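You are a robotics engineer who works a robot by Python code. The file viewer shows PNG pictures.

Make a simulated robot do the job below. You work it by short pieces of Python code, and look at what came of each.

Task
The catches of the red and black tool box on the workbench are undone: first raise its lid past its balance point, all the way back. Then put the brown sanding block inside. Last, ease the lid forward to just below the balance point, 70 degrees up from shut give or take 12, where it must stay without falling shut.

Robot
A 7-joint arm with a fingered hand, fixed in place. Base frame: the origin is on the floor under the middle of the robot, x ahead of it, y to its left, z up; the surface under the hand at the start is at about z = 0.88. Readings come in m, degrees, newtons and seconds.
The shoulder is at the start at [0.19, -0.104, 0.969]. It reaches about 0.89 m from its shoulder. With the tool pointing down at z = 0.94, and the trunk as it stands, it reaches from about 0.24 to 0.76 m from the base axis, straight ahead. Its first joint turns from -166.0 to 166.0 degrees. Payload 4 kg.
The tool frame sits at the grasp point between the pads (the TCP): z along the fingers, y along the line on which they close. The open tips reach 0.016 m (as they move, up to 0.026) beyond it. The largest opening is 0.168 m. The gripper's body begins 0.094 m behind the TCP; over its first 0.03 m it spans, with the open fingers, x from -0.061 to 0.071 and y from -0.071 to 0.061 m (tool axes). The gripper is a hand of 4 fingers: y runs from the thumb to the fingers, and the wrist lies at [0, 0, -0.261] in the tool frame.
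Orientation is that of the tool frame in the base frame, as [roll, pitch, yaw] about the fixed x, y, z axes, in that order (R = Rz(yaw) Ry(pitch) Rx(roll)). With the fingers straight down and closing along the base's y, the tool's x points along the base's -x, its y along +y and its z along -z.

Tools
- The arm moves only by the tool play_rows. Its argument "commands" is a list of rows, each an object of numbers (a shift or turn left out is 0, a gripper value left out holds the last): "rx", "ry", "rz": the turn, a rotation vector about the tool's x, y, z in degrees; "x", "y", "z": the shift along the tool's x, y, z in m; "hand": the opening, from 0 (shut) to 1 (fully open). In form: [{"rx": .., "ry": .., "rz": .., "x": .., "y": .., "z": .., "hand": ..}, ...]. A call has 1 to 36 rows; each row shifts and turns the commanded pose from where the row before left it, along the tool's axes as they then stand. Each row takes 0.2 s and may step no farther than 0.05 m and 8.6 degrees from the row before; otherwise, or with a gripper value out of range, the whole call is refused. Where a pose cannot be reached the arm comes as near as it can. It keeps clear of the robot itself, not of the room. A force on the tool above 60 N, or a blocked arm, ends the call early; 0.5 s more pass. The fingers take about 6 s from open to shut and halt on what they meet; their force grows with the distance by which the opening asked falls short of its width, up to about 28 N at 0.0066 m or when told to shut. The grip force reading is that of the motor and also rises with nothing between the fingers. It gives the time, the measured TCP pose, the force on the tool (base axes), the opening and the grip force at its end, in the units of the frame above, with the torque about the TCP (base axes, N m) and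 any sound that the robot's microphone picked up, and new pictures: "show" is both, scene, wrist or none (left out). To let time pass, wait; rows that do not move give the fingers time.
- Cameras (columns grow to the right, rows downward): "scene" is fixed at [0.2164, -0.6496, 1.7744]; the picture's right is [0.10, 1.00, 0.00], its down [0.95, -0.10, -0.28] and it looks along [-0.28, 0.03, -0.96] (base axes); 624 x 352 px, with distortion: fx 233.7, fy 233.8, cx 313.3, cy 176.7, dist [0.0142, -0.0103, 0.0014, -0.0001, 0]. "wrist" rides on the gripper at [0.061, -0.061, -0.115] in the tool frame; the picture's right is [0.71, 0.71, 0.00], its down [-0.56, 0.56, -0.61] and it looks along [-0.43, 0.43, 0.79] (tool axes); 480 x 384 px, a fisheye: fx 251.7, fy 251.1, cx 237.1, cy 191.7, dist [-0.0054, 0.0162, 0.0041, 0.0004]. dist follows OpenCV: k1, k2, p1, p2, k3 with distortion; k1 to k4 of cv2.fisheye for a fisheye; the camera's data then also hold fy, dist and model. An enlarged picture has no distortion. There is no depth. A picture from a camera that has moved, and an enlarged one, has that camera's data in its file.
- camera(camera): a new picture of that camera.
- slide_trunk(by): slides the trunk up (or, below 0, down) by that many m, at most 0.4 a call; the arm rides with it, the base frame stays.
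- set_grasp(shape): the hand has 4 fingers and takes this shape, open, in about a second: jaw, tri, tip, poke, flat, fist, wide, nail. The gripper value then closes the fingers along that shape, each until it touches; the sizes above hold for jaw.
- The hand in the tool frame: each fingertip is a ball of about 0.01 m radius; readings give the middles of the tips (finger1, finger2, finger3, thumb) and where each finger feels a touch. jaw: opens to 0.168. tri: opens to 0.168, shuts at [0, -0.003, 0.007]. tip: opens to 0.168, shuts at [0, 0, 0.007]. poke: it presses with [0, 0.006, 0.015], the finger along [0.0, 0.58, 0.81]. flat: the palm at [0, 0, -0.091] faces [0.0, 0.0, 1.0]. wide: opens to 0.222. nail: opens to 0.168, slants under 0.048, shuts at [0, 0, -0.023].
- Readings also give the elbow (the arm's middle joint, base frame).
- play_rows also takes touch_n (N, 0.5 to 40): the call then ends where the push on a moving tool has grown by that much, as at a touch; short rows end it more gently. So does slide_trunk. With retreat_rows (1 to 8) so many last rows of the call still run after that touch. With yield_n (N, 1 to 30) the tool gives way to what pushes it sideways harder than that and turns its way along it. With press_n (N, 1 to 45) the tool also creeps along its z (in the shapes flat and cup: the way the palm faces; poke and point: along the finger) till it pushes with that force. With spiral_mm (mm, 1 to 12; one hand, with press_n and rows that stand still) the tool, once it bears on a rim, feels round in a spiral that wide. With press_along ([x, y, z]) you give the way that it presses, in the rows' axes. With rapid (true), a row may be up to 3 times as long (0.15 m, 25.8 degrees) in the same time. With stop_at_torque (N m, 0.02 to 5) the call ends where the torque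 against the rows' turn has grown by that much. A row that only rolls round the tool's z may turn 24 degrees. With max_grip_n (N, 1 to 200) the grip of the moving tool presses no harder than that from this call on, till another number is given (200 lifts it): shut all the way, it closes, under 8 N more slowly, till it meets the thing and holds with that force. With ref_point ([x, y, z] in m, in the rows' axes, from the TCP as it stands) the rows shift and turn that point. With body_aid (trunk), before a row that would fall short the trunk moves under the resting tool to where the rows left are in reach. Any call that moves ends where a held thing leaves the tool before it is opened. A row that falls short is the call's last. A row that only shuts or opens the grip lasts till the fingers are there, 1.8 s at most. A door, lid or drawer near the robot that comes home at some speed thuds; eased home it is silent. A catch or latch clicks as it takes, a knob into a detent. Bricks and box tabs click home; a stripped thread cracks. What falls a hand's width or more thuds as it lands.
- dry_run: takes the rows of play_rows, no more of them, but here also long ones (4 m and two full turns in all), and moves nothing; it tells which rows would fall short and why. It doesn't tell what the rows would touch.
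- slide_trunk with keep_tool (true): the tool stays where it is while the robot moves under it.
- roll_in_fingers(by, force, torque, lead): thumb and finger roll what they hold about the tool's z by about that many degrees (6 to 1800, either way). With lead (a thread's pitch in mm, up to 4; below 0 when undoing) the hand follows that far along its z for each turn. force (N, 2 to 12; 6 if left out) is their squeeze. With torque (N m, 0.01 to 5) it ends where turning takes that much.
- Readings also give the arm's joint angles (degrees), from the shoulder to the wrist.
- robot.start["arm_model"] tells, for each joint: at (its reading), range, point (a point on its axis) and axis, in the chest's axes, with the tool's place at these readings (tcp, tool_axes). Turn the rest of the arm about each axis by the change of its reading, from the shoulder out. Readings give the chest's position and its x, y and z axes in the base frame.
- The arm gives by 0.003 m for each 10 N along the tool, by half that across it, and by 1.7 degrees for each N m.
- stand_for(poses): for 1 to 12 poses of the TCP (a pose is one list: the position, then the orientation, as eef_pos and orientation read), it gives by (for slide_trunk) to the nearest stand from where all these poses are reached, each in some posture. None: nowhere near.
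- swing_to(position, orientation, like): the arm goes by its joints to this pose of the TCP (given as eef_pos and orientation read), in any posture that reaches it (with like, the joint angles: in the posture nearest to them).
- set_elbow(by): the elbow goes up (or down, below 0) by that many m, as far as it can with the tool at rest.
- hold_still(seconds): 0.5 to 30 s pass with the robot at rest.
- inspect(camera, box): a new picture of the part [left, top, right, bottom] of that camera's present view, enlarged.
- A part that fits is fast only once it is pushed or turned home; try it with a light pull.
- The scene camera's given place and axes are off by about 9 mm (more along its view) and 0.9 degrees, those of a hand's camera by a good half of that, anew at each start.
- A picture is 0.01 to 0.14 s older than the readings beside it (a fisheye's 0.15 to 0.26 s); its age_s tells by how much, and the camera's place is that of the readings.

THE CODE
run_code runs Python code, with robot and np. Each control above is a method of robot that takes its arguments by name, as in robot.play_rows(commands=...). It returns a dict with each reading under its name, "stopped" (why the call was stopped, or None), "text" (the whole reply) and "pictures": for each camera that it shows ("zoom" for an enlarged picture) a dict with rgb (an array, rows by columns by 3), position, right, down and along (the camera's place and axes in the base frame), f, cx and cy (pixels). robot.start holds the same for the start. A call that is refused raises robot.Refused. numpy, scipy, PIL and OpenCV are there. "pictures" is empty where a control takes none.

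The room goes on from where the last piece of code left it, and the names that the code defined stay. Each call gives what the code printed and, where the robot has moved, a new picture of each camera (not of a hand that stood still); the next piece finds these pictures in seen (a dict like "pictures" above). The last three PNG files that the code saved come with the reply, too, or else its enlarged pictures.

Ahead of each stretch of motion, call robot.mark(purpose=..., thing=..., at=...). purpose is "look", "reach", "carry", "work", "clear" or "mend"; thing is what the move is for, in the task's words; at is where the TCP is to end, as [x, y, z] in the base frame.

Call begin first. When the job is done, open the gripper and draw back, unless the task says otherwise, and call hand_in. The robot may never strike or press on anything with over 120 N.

Request:
begin()

```text
The code runs in /workdir/runs/start0.
clock: 0.0
eef_pos: [0.4606, -0.2975, 1.0887]
orientation: [-180.0, 0.1, -180.0]
wrist_force: [-0.6, -0.1, -0.6]
ft_torque: [-0.01, 0.01, 0.02]
finger_gap: 0.1678
finger_force: 0.0
shape: jaw
fingertips: [[0.0932, -0.0003, 0.0067], [-0.0001, 0.0927, 0.0075], [-0.0926, -0.0003, 0.0072], [0.0005, -0.093, 0.007]]
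joint angles: [38.7, -2.6, 2.4, 86.7, -3.5, 90.8, -122.7]
elbow: [0.2264, -0.1321, 1.3102]
trunk travel left (down, up): [-0.533, 0.057]
chest position: [0.0002, 0.0007, 1.0482]
chest axes: [[1.0, 0.0, 0.0], [0.0, 1.0, 0.0], [0.0, 0.0, 1.0]]
at 0 s; pictures: scene, wrist
```

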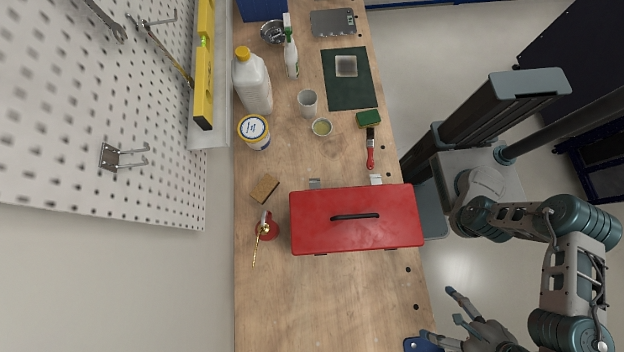

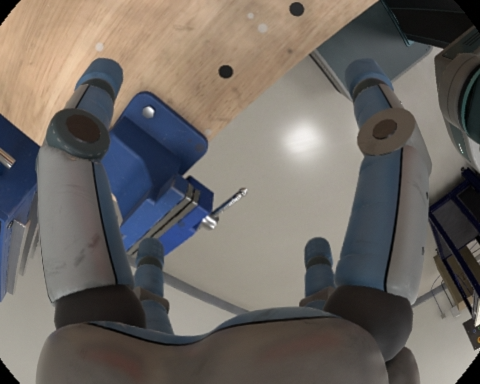

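```python
print(robot.start.keys())
for k,v in robot.start.items():
    if k!='pictures': print(k, v)
for k,p in robot.start['pictures'].items():
    print(k,{a:b for a,b in p.items() if a!='rgb'})
z1=robot.inspect(camera='scene',box=[270,160,440,270])
print({a:b for a,b in z1['pictures']['zoom'].items() if a!='rgb'}, z1['pictures']['zoom']['rgb'].shape)
z2=robot.inspect(camera='scene',box=[225,155,325,275])
z3=robot.inspect(camera='scene',box=[220,0,480,352])
```

```text
dict_keys(['stopped', 'text', 'clock', 'eef_pos', 'orientation', 'wrist_force', 'ft_torque', 'finger_gap', 'finger_force', 'shape', 'fingertips', 'joint angles', 'elbow', 'trunk travel left (down, up)', 'chest position', 'chest axes', 'pictures', 'arm_model'])
stopped None
text clock: 0.0
eef_pos: [0.4606, -0.2975, 1.0887]
orientation: [-180.0, 0.1, -180.0]
wrist_force: [-0.6, -0.1, -0.6]
ft_torque: [-0.01, 0.01, 0.02]
finger_gap: 0.1678
finger_force: 0.0
shape: jaw
fingertips: [[0.0932, -0.0003, 0.0067], [-0.0001, 0.0927, 0.0075], [-0.0926, -0.0003, 0.0072], [0.0005, -0.093, 0.007]]
joint angles: [38.7, -2.6, 2.4, 86.7, -3.5, 90.8, -122.7]
elbow: [0.2264, -0.1321, 1.3102]
trunk travel left (down, up): [-0.533, 0.057]
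chest position: [0.0002, 0.0007, 1.0482]
chest axes: [[1.0, 0.0, 0.0], [0.0, 1.0, 0.0], [0.0, 0.0, 1.0]]
clock 0.0
eef_pos [0.4606, -0.2975, 1.0887]
orientation [-180.0, 0.1, -180.0]
wrist_force [-0.6, -0.1, -0.6]
ft_torque [-0.01, 0.01, 0.02]
finger_gap 0.1678
finger_force 0.0
shape jaw
fingertips [[0.0932, -0.0003, 0.0067], [-0.0001, 0.0927, 0.0075], [-0.0926, -0.0003, 0.0072], [0.0005, -0.093, 0.007]]
joint angles [38.7, -2.6, 2.4, 86.7, -3.5, 90.8, -122.7]
elbow [0.2264, -0.1321, 1.3102]
trunk travel left (down, up) [-0.533, 0.057]
chest position [0.0002, 0.0007, 1.0482]
chest axes [[1.0, 0.0, 0.0], [0.0, 1.0, 0.0], [0.0, 0.0, 1.0]]
arm_model {'at': [38.72, -2.6, 2.43, 86.74, -3.48, 90.82, -122.65], 'range': [[-164.0, 164.0], [-135.0, 135.0], [-84.0, 118.0], [2.0, 147.0], [-84.0, 84.0], [-115.0, 115.0], [-172.0, 172.0]], 'point': [[0.06, 0.0, -0.1597], [0.1895, -0.1038, -0.0797], [0.1895, -0.1038, 0.0001], [0.2275, -0.1315, 0.2606], [0.3979, -0.2559, 0.2996], [0.461, -0.2963, 0.3007], [0.461, -0.2963, 0.2307]], 'axis': [[0.0, 0.0, -1.0], [0.0, 0.0, -1.0], [0.5895, 0.8078, 0.0], [0.5895, 0.8078, 0.0], [0.0117, -0.0086, -0.9999], [0.5394, 0.8421, -0.0009], [-0.0004, -0.0008, -1.0]], 'slides': [False, False, False, False, False, False, False], 'tcp': [0.4609, -0.2965, 0.0399], 'tool_axes': [[-1.0, -0.0002, 0.0004], [-0.0002, 1.0, -0.0008], [-0.0004, -0.0008, -1.0]]}
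scene {'position': array([ 0.2164, -0.6496,  1.7744]), 'right': array([0.0993, 0.9951, 0.    ]), 'down': array([ 0.9544, -0.0953, -0.283 ]), 'along': array([-0.2816,  0.0281, -0.9591]), 'f': 233.7, 'cx': 313.3, 'cy': 176.7, 'fy': 233.8, 'dist': array([ 0.0142, -0.0103,  0.0014, -0.0001,  0.    ]), 'model': 'radial', 'age_s': 0.014}
wrist {'position': array([ 0.3998, -0.357 ,  1.2037]), 'right': array([-0.7068,  0.7074, -0.0008]), 'down': array([0.5576, 0.5579, 0.6147]), 'along': array([ 0.4353,  0.434 , -0.7887]), 'f': 251.7, 'cx': 237.1, 'cy': 191.7, 'fy': 251.1, 'dist': array([-0.0054,  0.0162,  0.0041,  0.0004]), 'model': 'fisheye', 'age_s': 0.214}
{'position': array([ 0.2164, -0.6496,  1.7744]), 'right': array([0.0993, 0.9951, 0.    ]), 'down': array([ 0.9544, -0.0953, -0.283 ]), 'along': array([-0.2816,  0.0281, -0.9591]), 'f': 746.3, 'cx': 179.3, 'cy': 53.4, 'age_s': 0.014} (350, 624, 3)
at 0 s; pictures: 002_zoom.png, 003_zoom.png, 004_zoom.png
```

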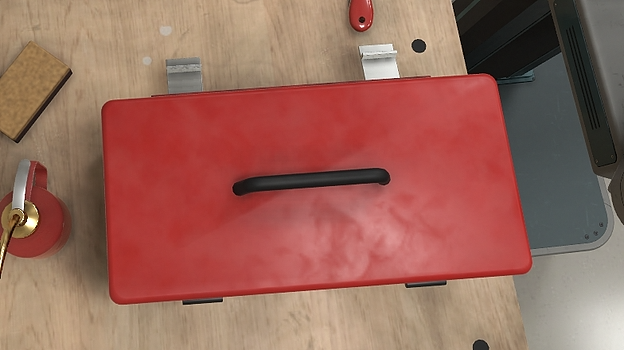

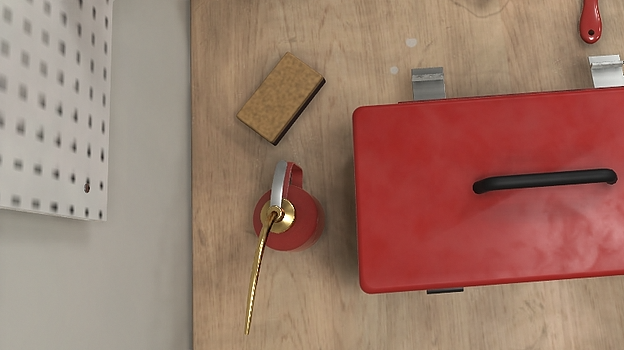

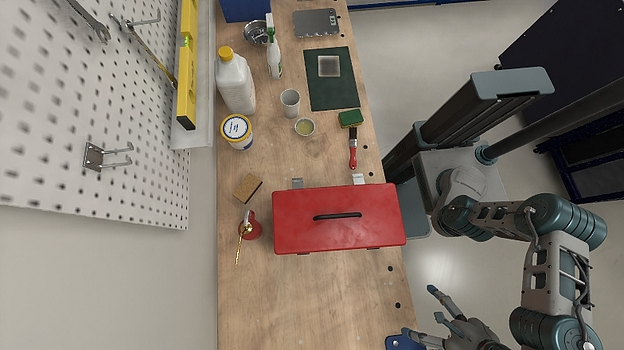

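```python
import cv2
from PIL import Image
from scipy.spatial.transform import Rotation as Rot
np.set_printoptions(precision=4,suppress=True)
def ray(p,u,v):
    f=p['f']; fy=p.get('fy',f)
    if 'dist' in p and p.get('model')=='fisheye':
        K=np.array([[f,0,p['cx']],[0,fy,p['cy']],[0,0,1.]])
        x,y=cv2.fisheye.undistortPoints(np.array([[[u,v]]],float),K,np.array(p['dist'],float))[0,0]
    elif 'dist' in p:
        K=np.array([[f,0,p['cx']],[0,fy,p['cy']],[0,0,1.]])
        x,y=cv2.undistortPoints(np.array([[[u,v]]],float),K,np.array(p['dist'],float))[0,0]
    else:
        x,y=(u-p['cx'])/f,(v-p['cy'])/fy
    d=x*np.array(p['right'])+y*np.array(p['down'])+np.array(p['along'])
    return np.array(p['position'],float),d/np.linalg.norm(d)
def onz(p,u,v,z):
    o,d=ray(p,u,v); return o+d*(z-o[2])/d[2]
def proj(p,P):
    P=np.atleast_2d(np.array(P,float))-np.array(p['position'])
    C=np.stack([P@np.array(p['right']),P@np.array(p['down']),P@np.array(p['along'])],1)
    f=p['f']; fy=p.get('fy',f)
    K=np.array([[f,0,p['cx']],[0,fy,p['cy']],[0,0,1.]])
    if 'dist' in p and p.get('model')=='fisheye':
        r=np.hypot(C[:,0],C[:,1]); th=np.arctan2(r,C[:,2]); k=p['dist']
        td=th*(1+k[0]*th**2+k[1]*th**4+k[2]*th**6+k[3]*th**8)
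        return np.stack([p['cx']+f*td*C[:,0]/r,p['cy']+fy*td*C[:,1]/r],1)
    dist=np.array(p['dist'],float) if 'dist' in p else np.zeros(5)
    return cv2.projectPoints(C,np.zeros(3),np.zeros(3),K,dist)[0][:,0]
S0=robot.start['pictures']['scene']; W0=robot.start['pictures']['wrist']
Z1=z1['pictures']['zoom']; Z2=z2['pictures']['zoom']
for z in (0.88,0.98,1.0,1.02,1.05):
    print(z,[onz(Z1,u,v,z)[:2] for u,v in [(101,100),(497,73),(533,273),(109,305)]])
print('bench edge',[onz(S0,u,v,0.88) for u,v in [(365,10),(400,170),(420,255),(435,330),(234,150),(234,340)]])
print('block',[onz(Z2,u,v,0.905) for u,v in [(288,52),(324,77),(273,142),(237,116)]])
a=robot.inspect(camera='scene',box=[280,168,340,208])
b=robot.inspect(camera='scene',box=[355,165,430,205])
c=robot.inspect(camera='scene',box=[355,225,430,265])
```

```text
0.88 [array([ 0.0036, -0.7249]), array([ 0.0181, -0.2339]), array([ 0.2561, -0.2449]), array([ 0.2425, -0.7325])]
0.98 [array([ 0.0274, -0.7165]), array([ 0.0403, -0.2804]), array([ 0.2517, -0.2901]), array([ 0.2396, -0.7232])]
1.0 [array([ 0.0321, -0.7148]), array([ 0.0447, -0.2897]), array([ 0.2508, -0.2992]), array([ 0.239 , -0.7214])]
1.02 [array([ 0.0369, -0.7131]), array([ 0.0492, -0.299 ]), array([ 0.2499, -0.3082]), array([ 0.2384, -0.7195])]
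1.05 [array([ 0.044 , -0.7106]), array([ 0.0558, -0.3129]), array([ 0.2486, -0.3218]), array([ 0.2376, -0.7168])]
bench edge [array([-0.8922, -0.2771,  0.88  ]), array([-0.0397, -0.2739,  0.88  ]), array([ 0.2855, -0.2685,  0.88  ]), array([ 0.522 , -0.2733,  0.88  ]), array([-0.193 , -0.9374,  0.88  ]), array([ 0.4845, -0.9386,  0.88  ])]
block [array([-0.0727, -0.8024,  0.905 ]), array([-0.0335, -0.7567,  0.905 ]), array([ 0.0463, -0.8267,  0.905 ]), array([ 0.0076, -0.8719,  0.905 ])]
at 0 s; pictures: 005_zoom.png, 006_zoom.png, 007_zoom.png
```

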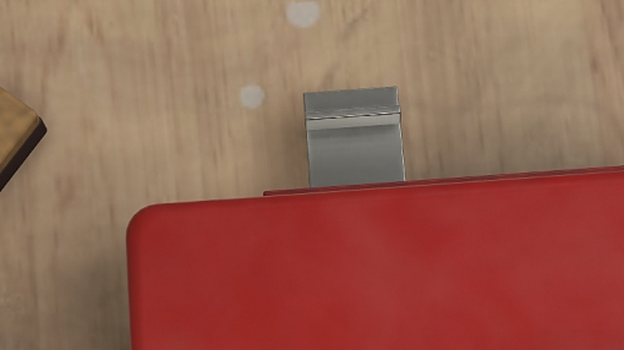

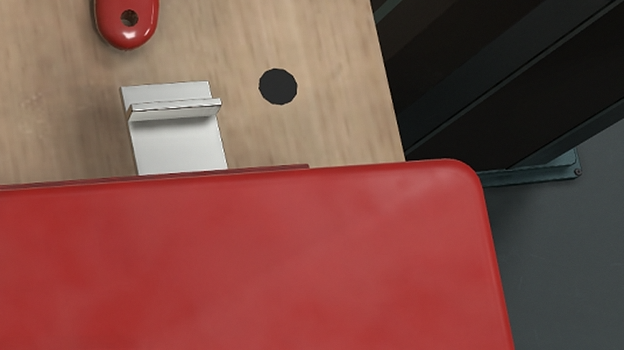

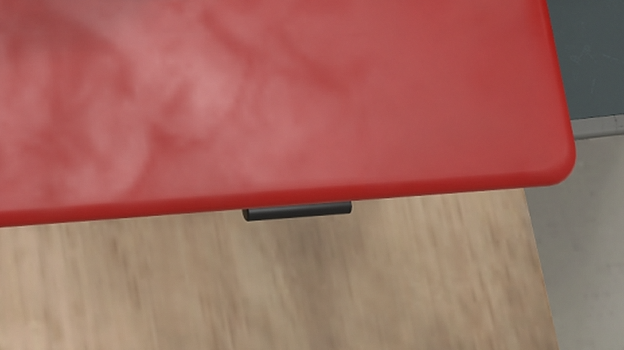

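```python
from scipy.optimize import least_squares
AM=robot.start['arm_model']
Q0=np.array(AM['at']); RNG=np.array(AM['range']); PT=np.array(AM['point']); AX=np.array(AM['axis']); AX/=np.linalg.norm(AX,axis=1)[:,None]
TCP0=np.array(AM['tcp']); TA0=np.array(AM['tool_axes']).T
CH=np.array(robot.start['chest position'])
def fk(q,ch=CH,pts=False):
    R=np.eye(3); t=np.zeros(3); P=[]
    for i in range(7):
        P.append(R@PT[i]+t+ch)
        Ri=Rot.from_rotvec(AX[i]*np.radians(q[i]-Q0[i])).as_matrix()
        t=t+R@(PT[i]-Ri@PT[i]); R=R@Ri
    p=R@TCP0+t+ch
    return (p,R@TA0,np.array(P)) if pts else (p,R@TA0)
def ik(p,R,q0,ch=CH,w=1e-5):
    def f(q):
        pp,RR=fk(q,ch)
        return np.r_[(pp-p),0.3*Rot.from_matrix(RR@R.T).as_rotvec(),w*(q-q0)]
    q0=np.clip(q0,RNG[:,0]+0.5,RNG[:,1]-0.5)
    s=least_squares(f,q0,bounds=(RNG[:,0],RNG[:,1]),x_scale=50)
    return s.x,np.linalg.norm(s.fun[:3]),np.degrees(np.linalg.norm(s.fun[3:6])/0.3)
def Rdown(yaw_y):  # tool y heading in degrees, z down
    y=np.array([np.cos(np.radians(yaw_y)),np.sin(np.radians(yaw_y)),0]); z=np.array([0,0,-1.]); return np.stack([np.cross(y,z),y,z],1)
def Rax(ax,deg): 
    ax=np.array(ax,float); return Rot.from_rotvec(ax/np.linalg.norm(ax)*np.radians(deg)).as_matrix()
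H=np.array([0.255,-0.51,1.0]); G=np.array([0.147,-0.51,1.065])
for side in (0,15,30):
  for dz in (0,0.057):
    print('side',side,'dz',dz)
    q=np.array([60,30,0,90,0,90,-100.])
    for th,lean in [(0,0),(20,10),(40,25),(60,40),(80,55),(95,68),(110,80),(110,95)]:
        p=H+Rax([0,1,0],th)@(G-H); R=Rax([0,1,0],lean)@Rax([1,0,0],-side)@Rdown(0)
        q,e,er=ik(p,R,q,CH+[0,0,dz])
        print(th,lean,p,q.round(0),round(e,4),round(er,1))
a=robot.inspect(camera='scene',box=[400,270,540,352])
b=robot.inspect(camera='scene',box=[60,0,330,280])
c=robot.inspect(camera='scene',box=[235,165,295,245])
```

```text
side 0 dz 0
0 0 [ 0.147 -0.51   1.065] [ 60.  29.  10.  83.   0.  88. -89.] 0.0 0.0
20 10 [ 0.1757 -0.51    1.098 ] [ 47.  44.  23.  57. -47. 104. -45.] 0.0 0.0
40 25 [ 0.214  -0.51    1.1192] [ 57.  19.  25.  55. -58. 115. -20.] 0.0138 4.1
60 40 [ 0.2573 -0.51    1.126 ] [ 56.  15.  26.  59. -66. 115.  -7.] 0.0447 17.2
80 55 [ 0.3003 -0.51    1.1176] [ 65.  -6.  29.  63. -64. 115.   5.] 0.0836 28.8
95 68 [ 0.3292 -0.51    1.1019] [ 70. -19.  34.  67. -59. 115.  13.] 0.1274 36.1
110 80 [ 0.353  -0.51    1.0793] [ 71. -27.  40.  72. -54. 115.  20.] 0.1732 39.9
110 95 [ 0.353  -0.51    1.0793] [ 71. -33.  43.  83. -47. 115.  28.] 0.2425 41.6
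side 0 dz 0.057
0 0 [ 0.147 -0.51   1.065] [ 59.  31.  10.  93.  -0.  77. -90.] 0.0 0.0
20 10 [ 0.1757 -0.51    1.098 ] [  67.   -3.   22.   73.   81.   81. -144.] 0.0045 0.9
40 25 [ 0.214  -0.51    1.1192] [  48.   10.   24.   75.   84.   68. -142.] 0.0336 6.8
60 40 [ 0.2573 -0.51    1.126 ] [  34.   18.   29.   77.   84.   56. -136.] 0.06 12.9
80 55 [ 0.3003 -0.51    1.1176] [  25.   23.   35.   80.   84.   46. -130.] 0.0831 19.5
95 68 [ 0.3292 -0.51    1.1019] [  19.   25.   41.   82.   84.   39. -126.] 0.0996 25.6
110 80 [ 0.353  -0.51    1.0793] [  16.   27.   47.   84.   84.   33. -123.] 0.1123 31.7
110 95 [ 0.353  -0.51    1.0793] [   4.   44.   52.   80.   84.   19. -131.] 0.1139 40.6
side 15 dz 0
0 0 [ 0.147 -0.51   1.065] [ 57.  33.  -5. 101.  -0.  69. -90.] 0.0 0.0
20 10 [ 0.1757 -0.51    1.098 ] [  47.   24.    7.   82.   55.   73. -128.] 0.0 0.0
40 25 [ 0.214  -0.51    1.1192] [  35.   24.   19.   69.   84.   60. -148.] 0.019 4.1
60 40 [ 0.2573 -0.51    1.126 ] [  21.   32.   25.   71.   84.   47. -144.] 0.0412 9.6
80 55 [ 0.3003 -0.51    1.1176] [  11.   37.   32.   72.   84.   36. -141.] 0.0595 15.5
95 68 [ 0.3292 -0.51    1.1019] [   4.   43.   40.   72.   84.   26. -140.] 0.0709 20.9
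110 80 [ 0.353  -0.51    1.0793] [  -3.   49.   48.   69.   84.   18. -143.] 0.0779 26.2
110 95 [ 0.353  -0.51    1.0793] [ -24.   74.   77.   23.   84.   -2. -172.] 0.0815 30.6
side 15 dz 0.057
0 0 [ 0.147 -0.51   1.065] [ 56.  36.  -3. 111.  -1.  57. -91.] 0.0 0.0
20 10 [ 0.1757 -0.51    1.098 ] [  47.   28.    2.  100.   30.   63. -105.] 0.0 0.0
40 25 [ 0.214  -0.51    1.1192] [  42.   14.   20.   77.   79.   61. -137.] 0.0 0.0
60 40 [ 0.2573 -0.51    1.126 ] [  26.   25.   30.   73.   84.   48. -138.] 0.0234 5.4
80 55 [ 0.3003 -0.51    1.1176] [  16.   30.   37.   75.   84.   38. -133.] 0.0463 12.0
95 68 [ 0.3292 -0.51    1.1019] [  10.   35.   44.   76.   84.   29. -132.] 0.0619 18.1
110 80 [ 0.353  -0.51    1.0793] [   4.   40.   51.   75.   84.   22. -132.] 0.0725 24.2
110 95 [ 0.353  -0.51    1.0793] [ -18.   67.   69.   47.   84.    5. -155.] 0.0781 30.9
side 30 dz 0
0 0 [ 0.147 -0.51   1.065] [ 56.  36. -18. 118.  -1.  49. -91.] 0.0 0.0
20 10 [ 0.1757 -0.51    1.098 ] [  43.   33.  -11.  106.   27.   53. -104.] 0.0 0.0
40 25 [ 0.214  -0.51    1.1192] [  31.   26.    5.   89.   64.   50. -127.] 0.0 0.0
60 40 [ 0.2573 -0.51    1.126 ] [  15.   36.   26.   66.   84.   41. -145.] 0.0045 1.1
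80 55 [ 0.3003 -0.51    1.1176] [   5.   42.   35.   67.   84.   29. -143.] 0.0235 6.6
95 68 [ 0.3292 -0.51    1.1019] [  -3.   48.   43.   66.   84.   20. -144.] 0.0358 11.4
110 80 [ 0.353  -0.51    1.0793] [ -11.   56.   53.   59.   84.   12. -149.] 0.0444 16.0
110 95 [ 0.353  -0.51    1.0793] [ -26.   74.   77.   24.   84.   -3. -172.] 0.0497 18.7
side 30 dz 0.057
0 0 [ 0.147 -0.51   1.065] [ 54.  38. -15. 128.  -2.  37. -91.] 0.0 0.0
20 10 [ 0.1757 -0.51    1.098 ] [ 43.  34. -10. 118.  21.  43. -98.] 0.0 0.0
40 25 [ 0.214  -0.51    1.1192] [  33.   26.    3.  104.   51.   43. -111.] 0.0 0.0
60 40 [ 0.2573 -0.51    1.126 ] [  28.   18.   20.   89.   76.   40. -124.] 0.0 0.0
80 55 [ 0.3003 -0.51    1.1176] [   8.   37.   40.   71.   84.   30. -135.] 0.0123 3.5
95 68 [ 0.3292 -0.51    1.1019] [   1.   43.   48.   70.   84.   22. -136.] 0.0284 9.2
110 80 [ 0.353  -0.51    1.0793] [  -7.   51.   57.   64.   84.   14. -140.] 0.0398 14.9
110 95 [ 0.353  -0.51    1.0793] [ -26.   74.   88.   13.   84.   -3. -172.] 0.0495 18.8
at 0 s; pictures: 008_zoom.png, 009_zoom.png, 010_zoom.png
```

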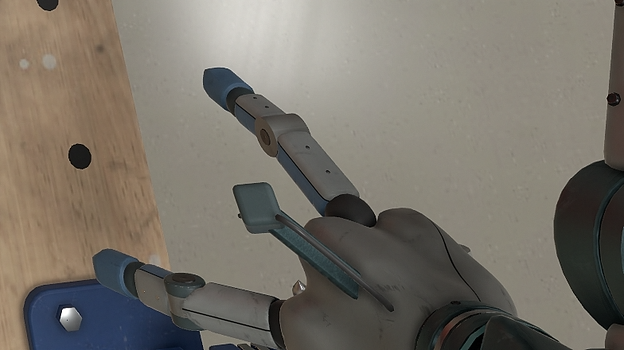

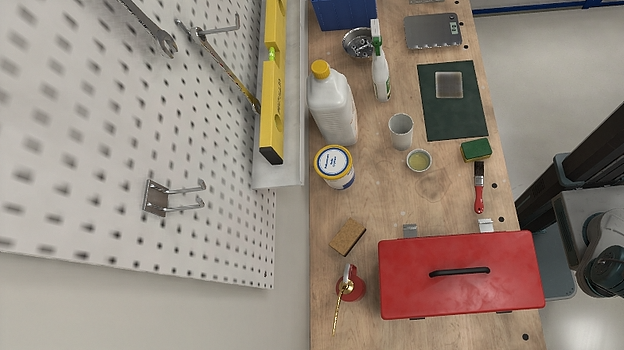

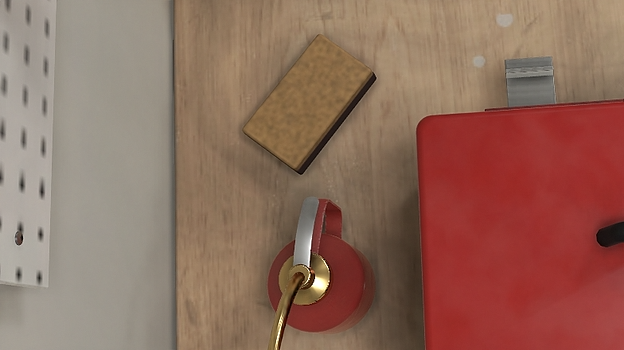

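```python
Wt=dict(W0); Wt.update(position=np.array([0.061,-0.061,-0.115]))
R0=Rot.from_euler('xyz',robot.start['orientation'],degrees=True).as_matrix(); P0=np.array(robot.start['eef_pos'])
for k in ('right','down','along'): Wt[k]=R0.T@W0[k]
Wt['position']=R0.T@(W0['position']-P0); print(Wt['position'])
def onplane(p,u,v,n,c):
    o,d=ray(p,u,v); n=np.array(n,float); return o+d*(c-n@o)/(n@d)
print('knuckle f1',onplane(Wt,386,131,[0,1,0],-0.011),'thumb',onplane(Wt,80,129,[1,0,0],0.011))
print('base f1',onplane(Wt,372,322,[0,1,0],-0.003),'thumb',onplane(Wt,100,318,[1,0,0],0.003))
print('tip',onplane(Wt,364,72,[0,1,0],0),proj(Wt,robot.start['fingertips']))
Image.fromarray(W0['rgb']).resize((1440,1152),Image.LANCZOS).save('w0.png')
zA=robot.inspect(camera='scene',box=[280,168,340,208])['pictures']['zoom']
zB=robot.inspect(camera='scene',box=[355,165,430,205])['pictures']['zoom']
zC=robot.inspect(camera='scene',box=[355,225,430,265])['pictures']['zoom']
zD=robot.inspect(camera='scene',box=[280,230,340,270])['pictures']['zoom']
zE=robot.inspect(camera='scene',box=[325,197,385,237])['pictures']['zoom']
Image.fromarray(np.vstack([np.hstack([zA['rgb'],zB['rgb']]),np.hstack([zD['rgb'],zC['rgb']]),np.hstack([zE['rgb'],zE['rgb']*0])])).save('m.png')
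```

```text
[ 0.0606 -0.0595 -0.1151]
knuckle f1 [ 0.0739 -0.011  -0.054 ] thumb [ 0.011  -0.0753 -0.0542]
base f1 [ 0.046  -0.003  -0.0973] thumb [ 0.003  -0.0455 -0.0963]
tip [0.0947 0.     0.0098] [[364.2584  74.4792]
 [318.7228 246.5345]
 [153.2464 246.5242]
 [107.9113  74.8366]]
at 0 s; pictures: w0.png, m.png
```

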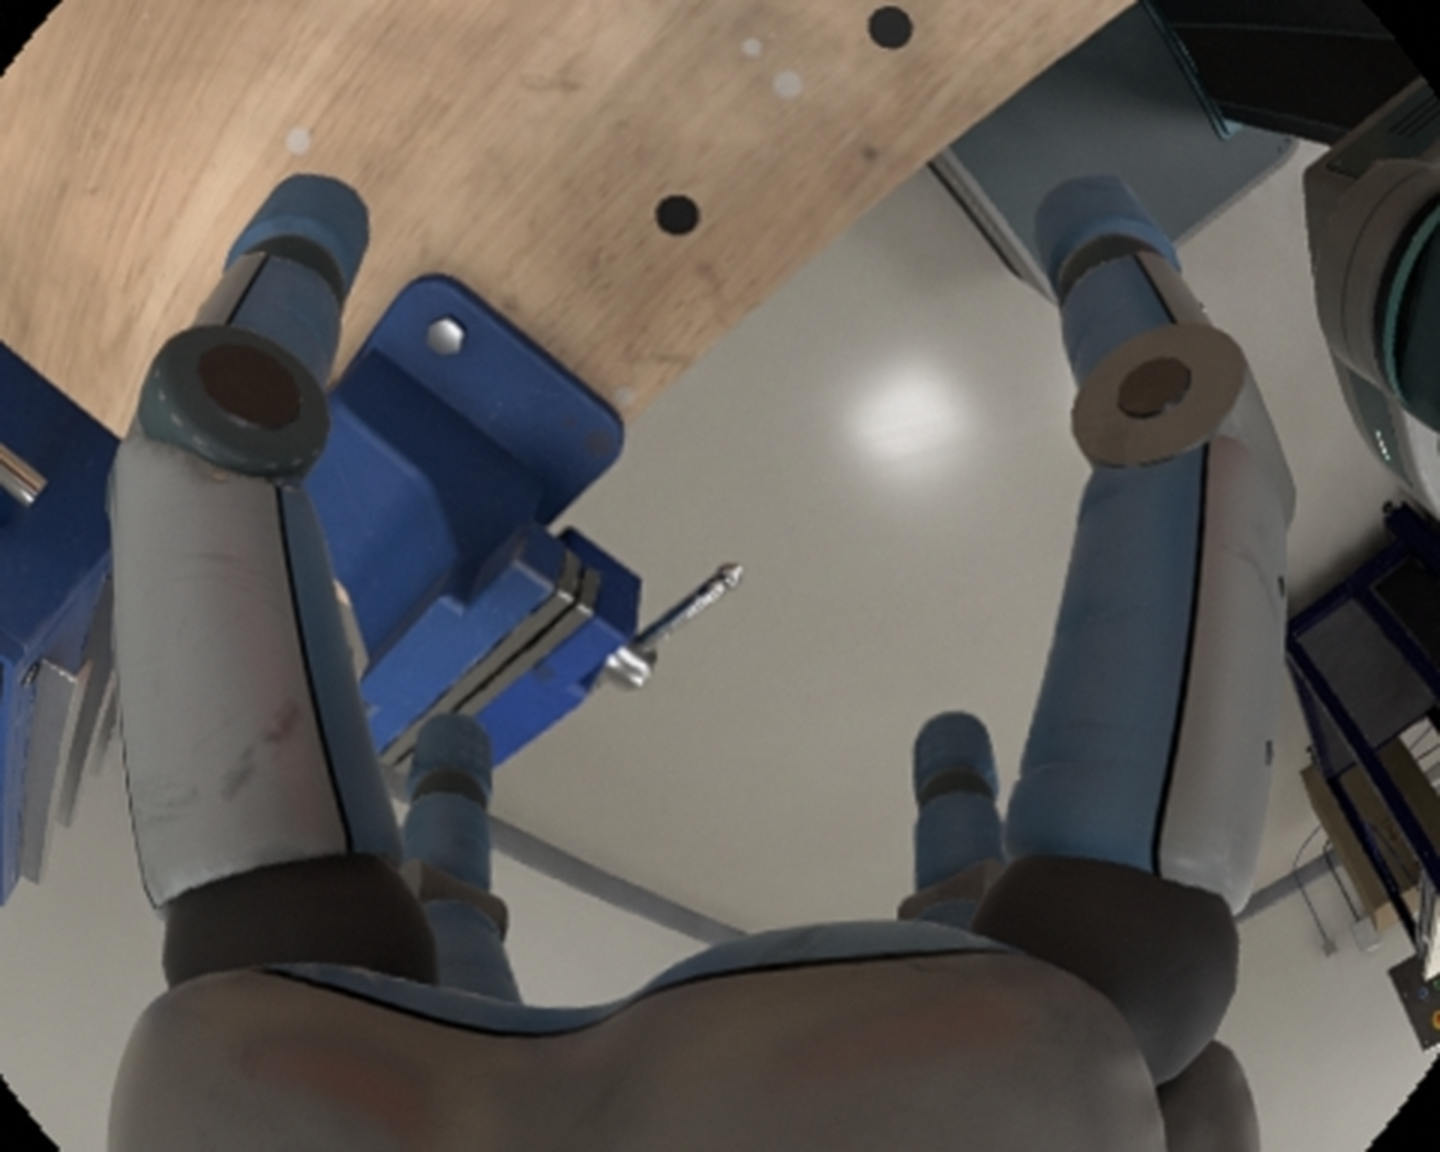

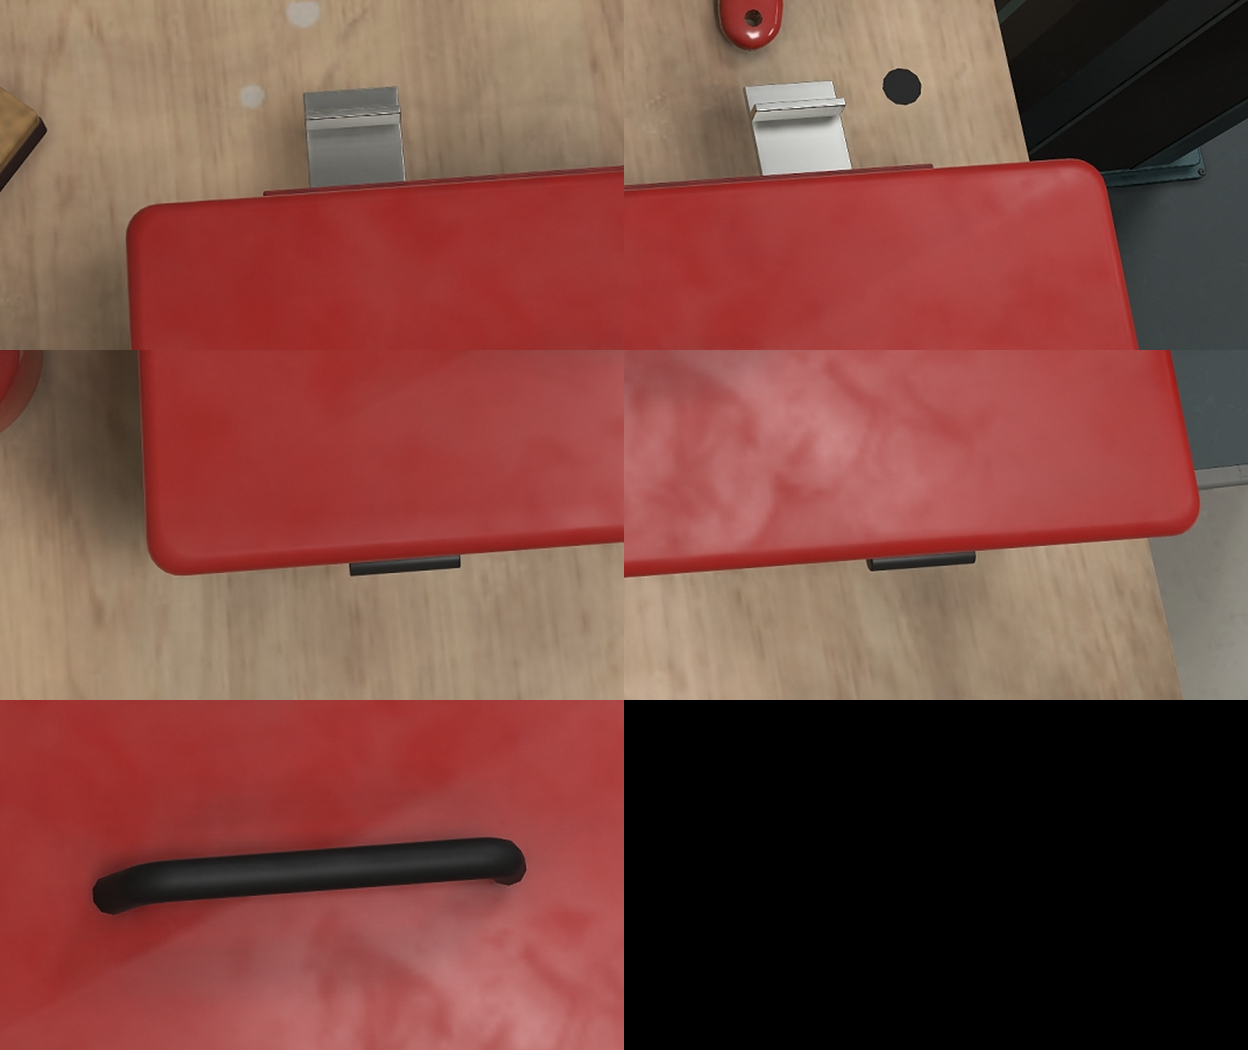

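```python
def tri(obs):
    A=np.zeros((3,3)); b=np.zeros(3); rs=[]
    for p,u,v in obs:
        o,d=ray(p,u,v); M=np.eye(3)-np.outer(d,d); A+=M; b+=M@o; rs.append((o,M))
    X=np.linalg.solve(A,b); return X,np.array([np.linalg.norm(M@(X-o)) for o,M in rs])
zH=robot.inspect(camera='scene',box=[400,270,540,352])['pictures']['zoom']
for (a,b) in [((80,156),(677.5/3-.5,215/3-.5)),((49,61),(787/3-.5,85/3-.5)),((23.5,63.5),(752/3-.5,47/3-.5))]:
    print(tri([(zH,*a),(W0,*b)]), onz(zH,*a,0.88), onz(W0,*b,0.88))
for zt in (1.0,1.04):
    print('zt',zt)
    f1=onz(zA,170,203.5,zt); f2=onz(zB,430,159.5,zt); b1=onz(zD,190,224,zt); b2=onz(zC,540,187,zt)
    l1=onz(zA,128,250,zt); l2=onz(zD,146,180,zt); r1=onz(zB,487,200,zt); r2=onz(zC,572,130,zt)
    e=(f2-f1)+(b2-b1); e/=np.linalg.norm(e); a=np.array([e[1],-e[0],0]); print('axis',e,np.degrees(np.arctan2(e[0],e[1])))
    L=lambda P:np.array([P@a,P@e])
    print('front',L(f1),L(f2),'back',L(b1),L(b2),'l',L(l1),L(l2),'r',L(r1),L(r2)); cy=(L(l1)[1]+L(l2)[1]+L(r1)[1]+L(r2)[1])/4; print(cy)
    for dz in (0,-0.02,-0.03,-0.04,-0.05,-0.07,-0.09):
        z=zt+dz
        lip=[L(onz(zA,263,191.5,z)),L(onz(zB,308.5,164,z))]
        hg=[L(onz(zD,350,225,z)),L(onz(zD,460,217,z)),L(onz(zC,246,220,z)),L(onz(zC,351,212,z))]
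        la=[L(onz(zA,304,93,z)),L(onz(zA,397,87,z)),L(onz(zB,121,87,z)),L(onz(zB,208,81,z))]
        print(dz,'lip',np.mean(lip,0)-[0,cy],np.ptp(lip,axis=0),'hinge',np.mean(hg,0)-[0,cy],'latch',np.mean(la,0)-[0,cy],np.array(la)[:,1]-cy)
    for dz in (0,0.02,0.03,0.04):
        print(dz,'handle',[L(onz(zE,u,v,zt+dz))-[0,cy] for u,v in [(111,196),(160,182),(300,154),(300,194),(490,158),(509,168)]])
```

```text
(array([ 0.4481, -0.3259,  0.8913]), array([0.0027, 0.0027])) [ 0.4484 -0.321   0.88  ] [ 0.4525 -0.3257  0.88  ]
(array([ 0.3788, -0.3326,  0.8801]), array([0.0027, 0.0027])) [ 0.3768 -0.3308  0.88  ] [ 0.3809 -0.3344  0.88  ]
(array([ 0.3781, -0.3542,  0.8819]), array([0.0023, 0.0023])) [ 0.3766 -0.3522  0.88  ] [ 0.3798 -0.3555  0.88  ]
zt 1.0
axis [0.0271 0.9996 0.    ] 1.5552943120217677
front [ 0.0525 -0.6966] [ 0.0519 -0.31  ] back [ 0.2591 -0.6993] [ 0.2597 -0.307 ] l [ 0.0697 -0.7136] [ 0.243  -0.7143] r [ 0.0705 -0.2899] [ 0.2399 -0.2906]
-0.5020976143926578
0 lip [ 0.0503 -0.0081] [0.0002 0.3002] hinge [ 0.2636 -0.0095] latch [ 0.0119 -0.0167] [-0.1397 -0.1031  0.0698  0.1063]
-0.02 lip [ 0.0455 -0.0047] [0.0002 0.308 ] hinge [ 0.2643 -0.0061] latch [ 0.0062 -0.0135] [-0.1397 -0.1021  0.0753  0.1127]
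-0.03 lip [ 0.0432 -0.003 ] [0.0002 0.3119] hinge [ 0.2647 -0.0044] latch [ 0.0033 -0.0118] [-0.1397 -0.1016  0.078   0.1159]
-0.04 lip [ 0.0408 -0.0013] [0.0002 0.3158] hinge [ 0.2651 -0.0027] latch [ 0.0004 -0.0102] [-0.1397 -0.1011  0.0807  0.1191]
-0.05 lip [0.0384 0.0005] [0.0002 0.3196] hinge [ 0.2655 -0.001 ] latch [-0.0024 -0.0086] [-0.1396 -0.1006  0.0834  0.1223]
-0.07 lip [0.0337 0.0039] [0.0002 0.3274] hinge [0.2663 0.0024] latch [-0.0082 -0.0054] [-0.1396 -0.0996  0.0889  0.1286]
-0.09 lip [0.0289 0.0073] [0.0002 0.3351] hinge [0.267  0.0058] latch [-0.0139 -0.0022] [-0.1395 -0.0986  0.0944  0.135 ]
0 handle [array([ 0.1556, -0.0742]), array([ 0.1518, -0.0554]), array([ 0.1452, -0.0018]), array([ 0.16  , -0.0036]), array([0.1518, 0.0693]), array([0.156 , 0.0759])]
0.02 handle [array([ 0.1576, -0.0759]), array([ 0.1539, -0.0576]), array([ 0.1475, -0.0054]), array([ 0.1619, -0.0071]), array([0.1539, 0.0639]), array([0.1581, 0.0703])]
0.03 handle [array([ 0.1586, -0.0768]), array([ 0.1549, -0.0587]), array([ 0.1486, -0.0072]), array([ 0.1628, -0.0089]), array([0.155 , 0.0612]), array([0.1591, 0.0675])]
0.04 handle [array([ 0.1597, -0.0777]), array([ 0.156 , -0.0598]), array([ 0.1498, -0.009 ]), array([ 0.1638, -0.0107]), array([0.1561, 0.0584]), array([0.1601, 0.0647])]
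zt 1.04
axis [0.0271 0.9996 0.    ] 1.555294312021767
front [ 0.0619 -0.6938] [ 0.0613 -0.3272] back [ 0.2578 -0.6964] [ 0.2584 -0.3244] l [ 0.0781 -0.71  ] [ 0.2426 -0.7106] r [ 0.079  -0.3082] [ 0.2396 -0.3088]
-0.5094007968783182
0 lip [ 0.0598 -0.0077] [0.0002 0.2847] hinge [ 0.262 -0.009] latch [ 0.0234 -0.0158] [-0.1325 -0.0977  0.0662  0.1008]
-0.02 lip [ 0.055  -0.0043] [0.0002 0.2925] hinge [ 0.2628 -0.0056] latch [ 0.0176 -0.0126] [-0.1325 -0.0967  0.0717  0.1072]
-0.03 lip [ 0.0527 -0.0026] [0.0002 0.2964] hinge [ 0.2632 -0.0039] latch [ 0.0148 -0.011 ] [-0.1325 -0.0962  0.0744  0.1104]
-0.04 lip [ 0.0503 -0.0008] [0.0002 0.3002] hinge [ 0.2636 -0.0022] latch [ 0.0119 -0.0094] [-0.1324 -0.0958  0.0771  0.1136]
-0.05 lip [0.0479 0.0009] [0.0002 0.3041] hinge [ 0.264  -0.0005] latch [ 0.009  -0.0078] [-0.1324 -0.0953  0.0798  0.1168]
-0.07 lip [0.0432 0.0043] [0.0002 0.3119] hinge [0.2647 0.0029] latch [ 0.0033 -0.0045] [-0.1324 -0.0943  0.0853  0.1232]
-0.09 lip [0.0384 0.0078] [0.0002 0.3196] hinge [0.2655 0.0063] latch [-0.0024 -0.0013] [-0.1323 -0.0933  0.0908  0.1296]
0 handle [array([ 0.1597, -0.0704]), array([ 0.156 , -0.0525]), array([ 0.1498, -0.0017]), array([ 0.1638, -0.0034]), array([0.1561, 0.0657]), array([0.1601, 0.072 ])]
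0.02 handle [array([ 0.1617, -0.0721]), array([ 0.1581, -0.0547]), array([ 0.1521, -0.0053]), array([ 0.1657, -0.007 ]), array([0.1582, 0.0603]), array([0.1621, 0.0664])]
0.03 handle [array([ 0.1627, -0.073 ]), array([ 0.1592, -0.0559]), array([ 0.1532, -0.0071]), array([ 0.1667, -0.0087]), array([0.1593, 0.0576]), array([0.1631, 0.0635])]
0.04 handle [array([ 0.1637, -0.0738]), array([ 0.1603, -0.057 ]), array([ 0.1543, -0.0089]), array([ 0.1676, -0.0105]), array([0.1603, 0.0549]), array([0.1641, 0.0607])]
at 0 s; pictures: 016_zoom.png
```

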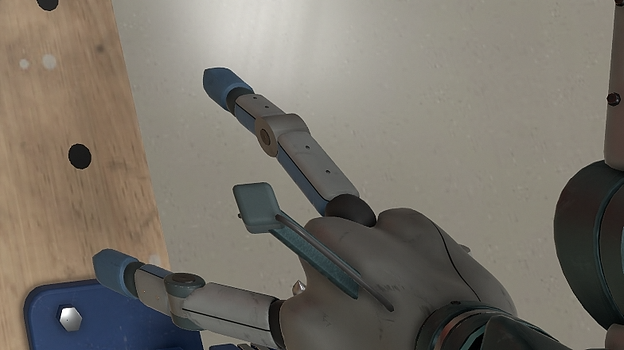

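```python
YAW=-1.555; RB=Rax([0,0,1],YAW); EA=RB[:,0]; EY=RB[:,1]
def Rfork(lean,psi): return RB@Rax([0,1,0],lean)@Rax([1,0,0],-psi)@Rdown(-45)
def forkpose(H,th,phi,psi,r,ta,tn,ty):
    R=Rfork(th-phi,psi); tip=H+RB@Rax([0,1,0],th)@np.array([ta,ty,tn])
    return tip-R@np.array([0,-r,0.007]),R
def eul(R): return Rot.from_matrix(R).as_euler('xyz',degrees=True)
H=np.array([0.246,-0.517,0.995])
for dz in (0,0.057):
 for psi in (20,30,40):
  for ty in (0.03,-0.04):
    print('dz',dz,'psi',psi,'ty',ty)
    q=np.array([100,20,20,100,-50,50,0.]); poses=[]
    for th,phi in [(0,55),(25,65),(50,80),(75,90),(100,90),(120,90)]:
        p,R=forkpose(H,th,phi,psi,0.068,-0.21,-0.01,ty); poses.append(list(p)+list(eul(R)))
        q,e,er=ik(p,R,q,CH+[0,0,dz])
        print('  ',th,phi,p,q.round(0),round(e,4),round(er,1))
    if dz==0: print(robot.stand_for(poses=poses)['text'])
for tilt in (6,8,10,12,15,20):
    p=np.array([-0.013,-0.812,0.905]); R=Rax([0,0,1],-5)@Rax([1,0,0],-tilt)@Rax([0,0,1],5)@Rdown(-41)
    q,e,er=ik(p,R,np.array([95,0,60,40,0,70,-50.]),CH+[0,0,0.057]); print(tilt,q.round(0),e,er,robot.stand_for(poses=[list(p)+list(eul(R))])['text'])
```

```text
dz 0 psi 20 ty 0.03
   0 55 [ 0.0444 -0.5243  1.0376] [110.  24.  17. 112. -81.  36. -15.] 0.0 0.0
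   25 65 [ 0.0732 -0.5251  1.1232] [107.  16.   5.  94. -84.  46.  11.] 0.0 0.0
   50 80 [ 0.1332 -0.5267  1.1934] [125. -30.  13.  59. -84.  60.  46.] 0.004 0.9
   75 90 [ 0.2221 -0.5291  1.2299] [119. -62.  20.  38.   4.  98. -12.] 0.0 0.0
   100 90 [ 0.3236 -0.5319  1.2179] [ 48.  20.  30.  24. -40. 115.  12.] 0.0133 2.4
   120 90 [ 0.3951 -0.5338  1.1778] [ 33.  32.  37.  26. -66. 115.  34.] 0.0496 14.8
by: None
dz 0 psi 20 ty -0.04
   0 55 [ 0.0425 -0.5943  1.0376] [109.  17.  30.  90. -81.  33.  -4.] 0.0 0.0
   25 65 [ 0.0713 -0.5951  1.1232] [110.   6.  21.  70. -84.  46.  21.] 0.0 0.0
   50 80 [ 0.1313 -0.5967  1.1934] [113. -14.  21.  50. -84.  59.  43.] 0.0157 3.5
   75 90 [ 0.2202 -0.5991  1.2299] [ 91. -21.  33.  13.  17. 110. -36.] 0.0 0.0
   100 90 [ 0.3217 -0.6019  1.2179] [ 57.  11.  40.   9. -36. 115.   7.] 0.0374 5.4
   120 90 [ 0.3932 -0.6038  1.1778] [ 43.  23.  45.  14. -64. 115.  29.] 0.0702 16.5
by: None
dz 0 psi 30 ty 0.03
   0 55 [ 0.0388 -0.5195  1.0417] [110.  29.   8. 126. -76.  29. -25.] 0.0 0.0
   25 65 [ 0.0688 -0.5203  1.1287] [104.  26.  -8. 109. -76.  40.  -1.] 0.0 0.0
   50 80 [ 0.1298 -0.522   1.1996] [ 97.  17.  -8.  87. -77.  53.  22.] 0.0 0.0
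   75 90 [ 0.2204 -0.5245  1.2368] [ 83.   1.  -2.  65. -59.  79.  28.] 0.0 0.0
   100 90 [ 0.3249 -0.5273  1.2248] [ 46.  20.  29.  22. -56. 115.  27.] 0.0 0.0
   120 90 [ 0.3988 -0.5293  1.1839] [ 22.  45.  41.  16. -76. 115.  36.] 0.0386 13.8
by: None
dz 0 psi 30 ty -0.04
   0 55 [ 0.0369 -0.5895  1.0417] [106.  24.  19. 108. -74.  25. -16.] 0.0 0.0
   25 65 [ 0.0669 -0.5903  1.1287] [102.  21.   6.  93. -71.  39.   2.] 0.0 0.0
   50 80 [ 0.1279 -0.592   1.1996] [ 98.   9.   7.  69. -73.  55.  25.] 0.0 0.0
   75 90 [ 0.2185 -0.5944  1.2368] [ 99. -26.  14.  48. -31.  84.   9.] 0.0 0.0
   100 90 [ 0.323  -0.5973  1.2248] [ 54.  14.  42.   3. -48. 115.  16.] 0.0211 3.0
   120 90 [ 0.3969 -0.5993  1.1839] [ 36.  31.  48.   6. -73. 115.  32.] 0.0564 15.0
by: None
dz 0 psi 40 ty 0.03
   0 55 [ 0.0339 -0.5136  1.0452] [110.  32.  -1. 139. -73.  21. -32.] 0.0 0.0
   25 65 [ 0.065  -0.5144  1.1334] [103.  32. -19. 123. -72.  33.  -9.] 0.0 0.0
   50 80 [ 0.1268 -0.5161  1.2049] [ 92.  28. -22. 103. -66.  46.   8.] 0.0 0.0
   75 90 [ 0.219  -0.5186  1.2427] [ 57.  38. -16.  86. -36.  65.  -5.] 0.0 0.0
   100 90 [ 0.3262 -0.5215  1.2309] [ 33.  39.  28.  23. -84. 110.  48.] 0.0 0.0
   120 90 [ 0.402  -0.5236  1.1892] [ 12.  57.  48.   3. -83. 115.  36.] 0.0312 12.5
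by: None
dz 0 psi 40 ty -0.04
   0 55 [ 0.032  -0.5836  1.0452] [105.  29.  11. 123. -69.  16. -25.] 0.0 0.0
   25 65 [ 0.0631 -0.5844  1.1334] [ 98.  28.  -5. 109. -63.  30.  -8.] 0.0 0.0
   50 80 [ 0.1249 -0.5861  1.2049] [ 89.  23.  -8.  92. -56.  45.   4.] 0.0 0.0
   75 90 [ 0.2171 -0.5886  1.2427] [ 61.  30.  -3.  74. -28.  65.  -9.] 0.0 0.0
   100 90 [ 0.3243 -0.5915  1.2309] [ 41.   8.  24.  41.  79.  57. -94.] 0.0194 4.3
   120 90 [ 0.4001 -0.5935  1.1892] [ 30.  10.  37.  39.  84.  40. -98.] 0.0362 8.4
by: None
dz 0.057 psi 20 ty 0.03
   0 55 [ 0.0444 -0.5243  1.0376] [108.  26.  22. 118. -73.  33. -29.] 0.0 0.0
   25 65 [ 0.0732 -0.5251  1.1232] [102.  24.   3. 109. -73.  44.  -8.] 0.0 0.0
   50 80 [ 0.1332 -0.5267  1.1934] [ 96.  17.  -1.  91. -75.  55.  15.] 0.0 0.0
   75 90 [ 0.2221 -0.5291  1.2299] [ 86.  -1.   4.  70. -64.  77.  30.] 0.0 0.0
   100 90 [ 0.3236 -0.5319  1.2179] [ 63.  -2.  29.  35. -56. 112.  35.] 0.0 0.0
   120 90 [ 0.3951 -0.5338  1.1778] [ 33.  31.  42.  27. -72. 115.  42.] 0.0335 12.7
dz 0.057 psi 20 ty -0.04
   0 55 [ 0.0425 -0.5943  1.0376] [107.  21.  34.  97. -75.  31. -17.] 0.0 0.0
   25 65 [ 0.0713 -0.5951  1.1232] [102.  18.  18.  89. -72.  43.  -0.] 0.0 0.0
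   50 80 [ 0.1313 -0.5967  1.1934] [ 99.   7.  17.  67. -77.  56.  25.] 0.0 0.0
   75 90 [ 0.2202 -0.5991  1.2299] [102. -26.  18.  55. -43.  79.  17.] 0.0072 1.9
   100 90 [ 0.3217 -0.6019  1.2179] [ 58.  10.  46.   8. -40. 115.  13.] 0.0148 2.2
   120 90 [ 0.3932 -0.6038  1.1778] [ 43.  22.  50.  14. -68. 115.  36.] 0.0538 14.4
dz 0.057 psi 30 ty 0.03
   0 55 [ 0.0388 -0.5195  1.0417] [108.  31.  15. 131. -70.  25. -39.] 0.0 0.0
   25 65 [ 0.0688 -0.5203  1.1287] [101.  31.  -7. 122. -68.  36. -17.] 0.0 0.0
   50 80 [ 0.1298 -0.522   1.1996] [ 91.  26. -14. 106. -64.  48.   1.] 0.0 0.0
   75 90 [ 0.2204 -0.5245  1.2368] [ 64.  29. -12.  91. -35.  66.  -6.] 0.0 0.0
   100 90 [ 0.3249 -0.5273  1.2248] [ 35.  13.  20.  53.  84.  63. -93.] 0.0104 2.2
   120 90 [ 0.3988 -0.5293  1.1839] [ 22.  17.  33.  55.  84.  47. -89.] 0.0332 8.0
dz 0.057 psi 30 ty -0.04
   0 55 [ 0.0369 -0.5895  1.0417] [104.  27.  25. 113. -69.  22. -28.] 0.0 0.0
   25 65 [ 0.0669 -0.5903  1.1287] [ 98.  25.   6. 106. -63.  34. -13.] 0.0 0.0
   50 80 [ 0.1279 -0.592   1.1996] [ 90.  20.   0.  92. -58.  48.   2.] 0.0 0.0
   75 90 [ 0.2185 -0.5944  1.2368] [ 68.  22.   2.  76. -32.  67.  -6.] 0.0 0.0
   100 90 [ 0.323  -0.5973  1.2248] [ 54.  13.  46.   5. -56. 114.  26.] 0.0 0.0
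   120 90 [ 0.3969 -0.5993  1.1839] [ 34.  33.  54.   4. -78. 115.  38.] 0.0415 13.6
dz 0.057 psi 40 ty 0.03
   0 55 [ 0.0339 -0.5136  1.0452] [108.  35.  10. 144. -69.  16. -48.] 0.0 0.0
   25 65 [ 0.065  -0.5144  1.1334] [ 99.  37. -17. 134. -66.  28. -24.] 0.0 0.0
   50 80 [ 0.1268 -0.5161  1.2049] [ 87.  35. -25. 119. -59.  40.  -7.] 0.0 0.0
   75 90 [ 0.219  -0.5186  1.2427] [ 55.  38. -21. 103. -22.  55. -18.] 0.0 0.0
   100 90 [ 0.3262 -0.5215  1.2309] [ 25.  26.  10.  73.  61.  53. -71.] 0.0 0.0
   120 90 [ 0.402  -0.5236  1.1892] [ 17.  20.  35.  52.  84.  41. -89.] 0.0126 3.1
dz 0.057 psi 40 ty -0.04
   0 55 [ 0.032  -0.5836  1.0452] [103.  32.  19. 127. -67.  12. -38.] 0.0 0.0
   25 65 [ 0.0631 -0.5844  1.1334] [ 95.  32.  -3. 120. -58.  24. -21.] 0.0 0.0
   50 80 [ 0.1249 -0.5861  1.2049] [ 84.  29. -11. 107. -49.  38.  -9.] 0.0 0.0
   75 90 [ 0.2171 -0.5886  1.2427] [ 60.  29.  -8.  92. -16.  54. -20.] 0.0 0.0
   100 90 [ 0.3243 -0.5915  1.2309] [ 39.  11.  25.  50.  72.  56. -84.] 0.0 0.0
   120 90 [ 0.4001 -0.5935  1.1892] [ 31.   8.  42.  40.  84.  41. -93.] 0.0208 4.9
6 [ 95.  -0.  77.  15.  -0.  75. -54.] 0.04133248640083362 6.802589266509856 by: None
8 [ 95.  -0.  77.  15.  -0.  74. -54.] 0.03620516193774106 5.9406457552997995 by: None
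10 [ 95.  -0.  77.  15.  -0.  73. -54.] 0.031080711305947917 5.081807343304268 by: None
12 [ 95.  -0.  77.  15.  -0.  72. -54.] 0.025957791474937243 4.226969346587599 by: None
15 [ 95.  -0.  77.  15.  -0.  70. -54.] 0.018272848532183562 2.9543841149981778 by: None
20 [ 95.  -0.  78.  15.  -0.  66. -54.] 0.005450229394250107 0.8680708161305014 by: None
at 0 s; pictures: scene, wrist
```

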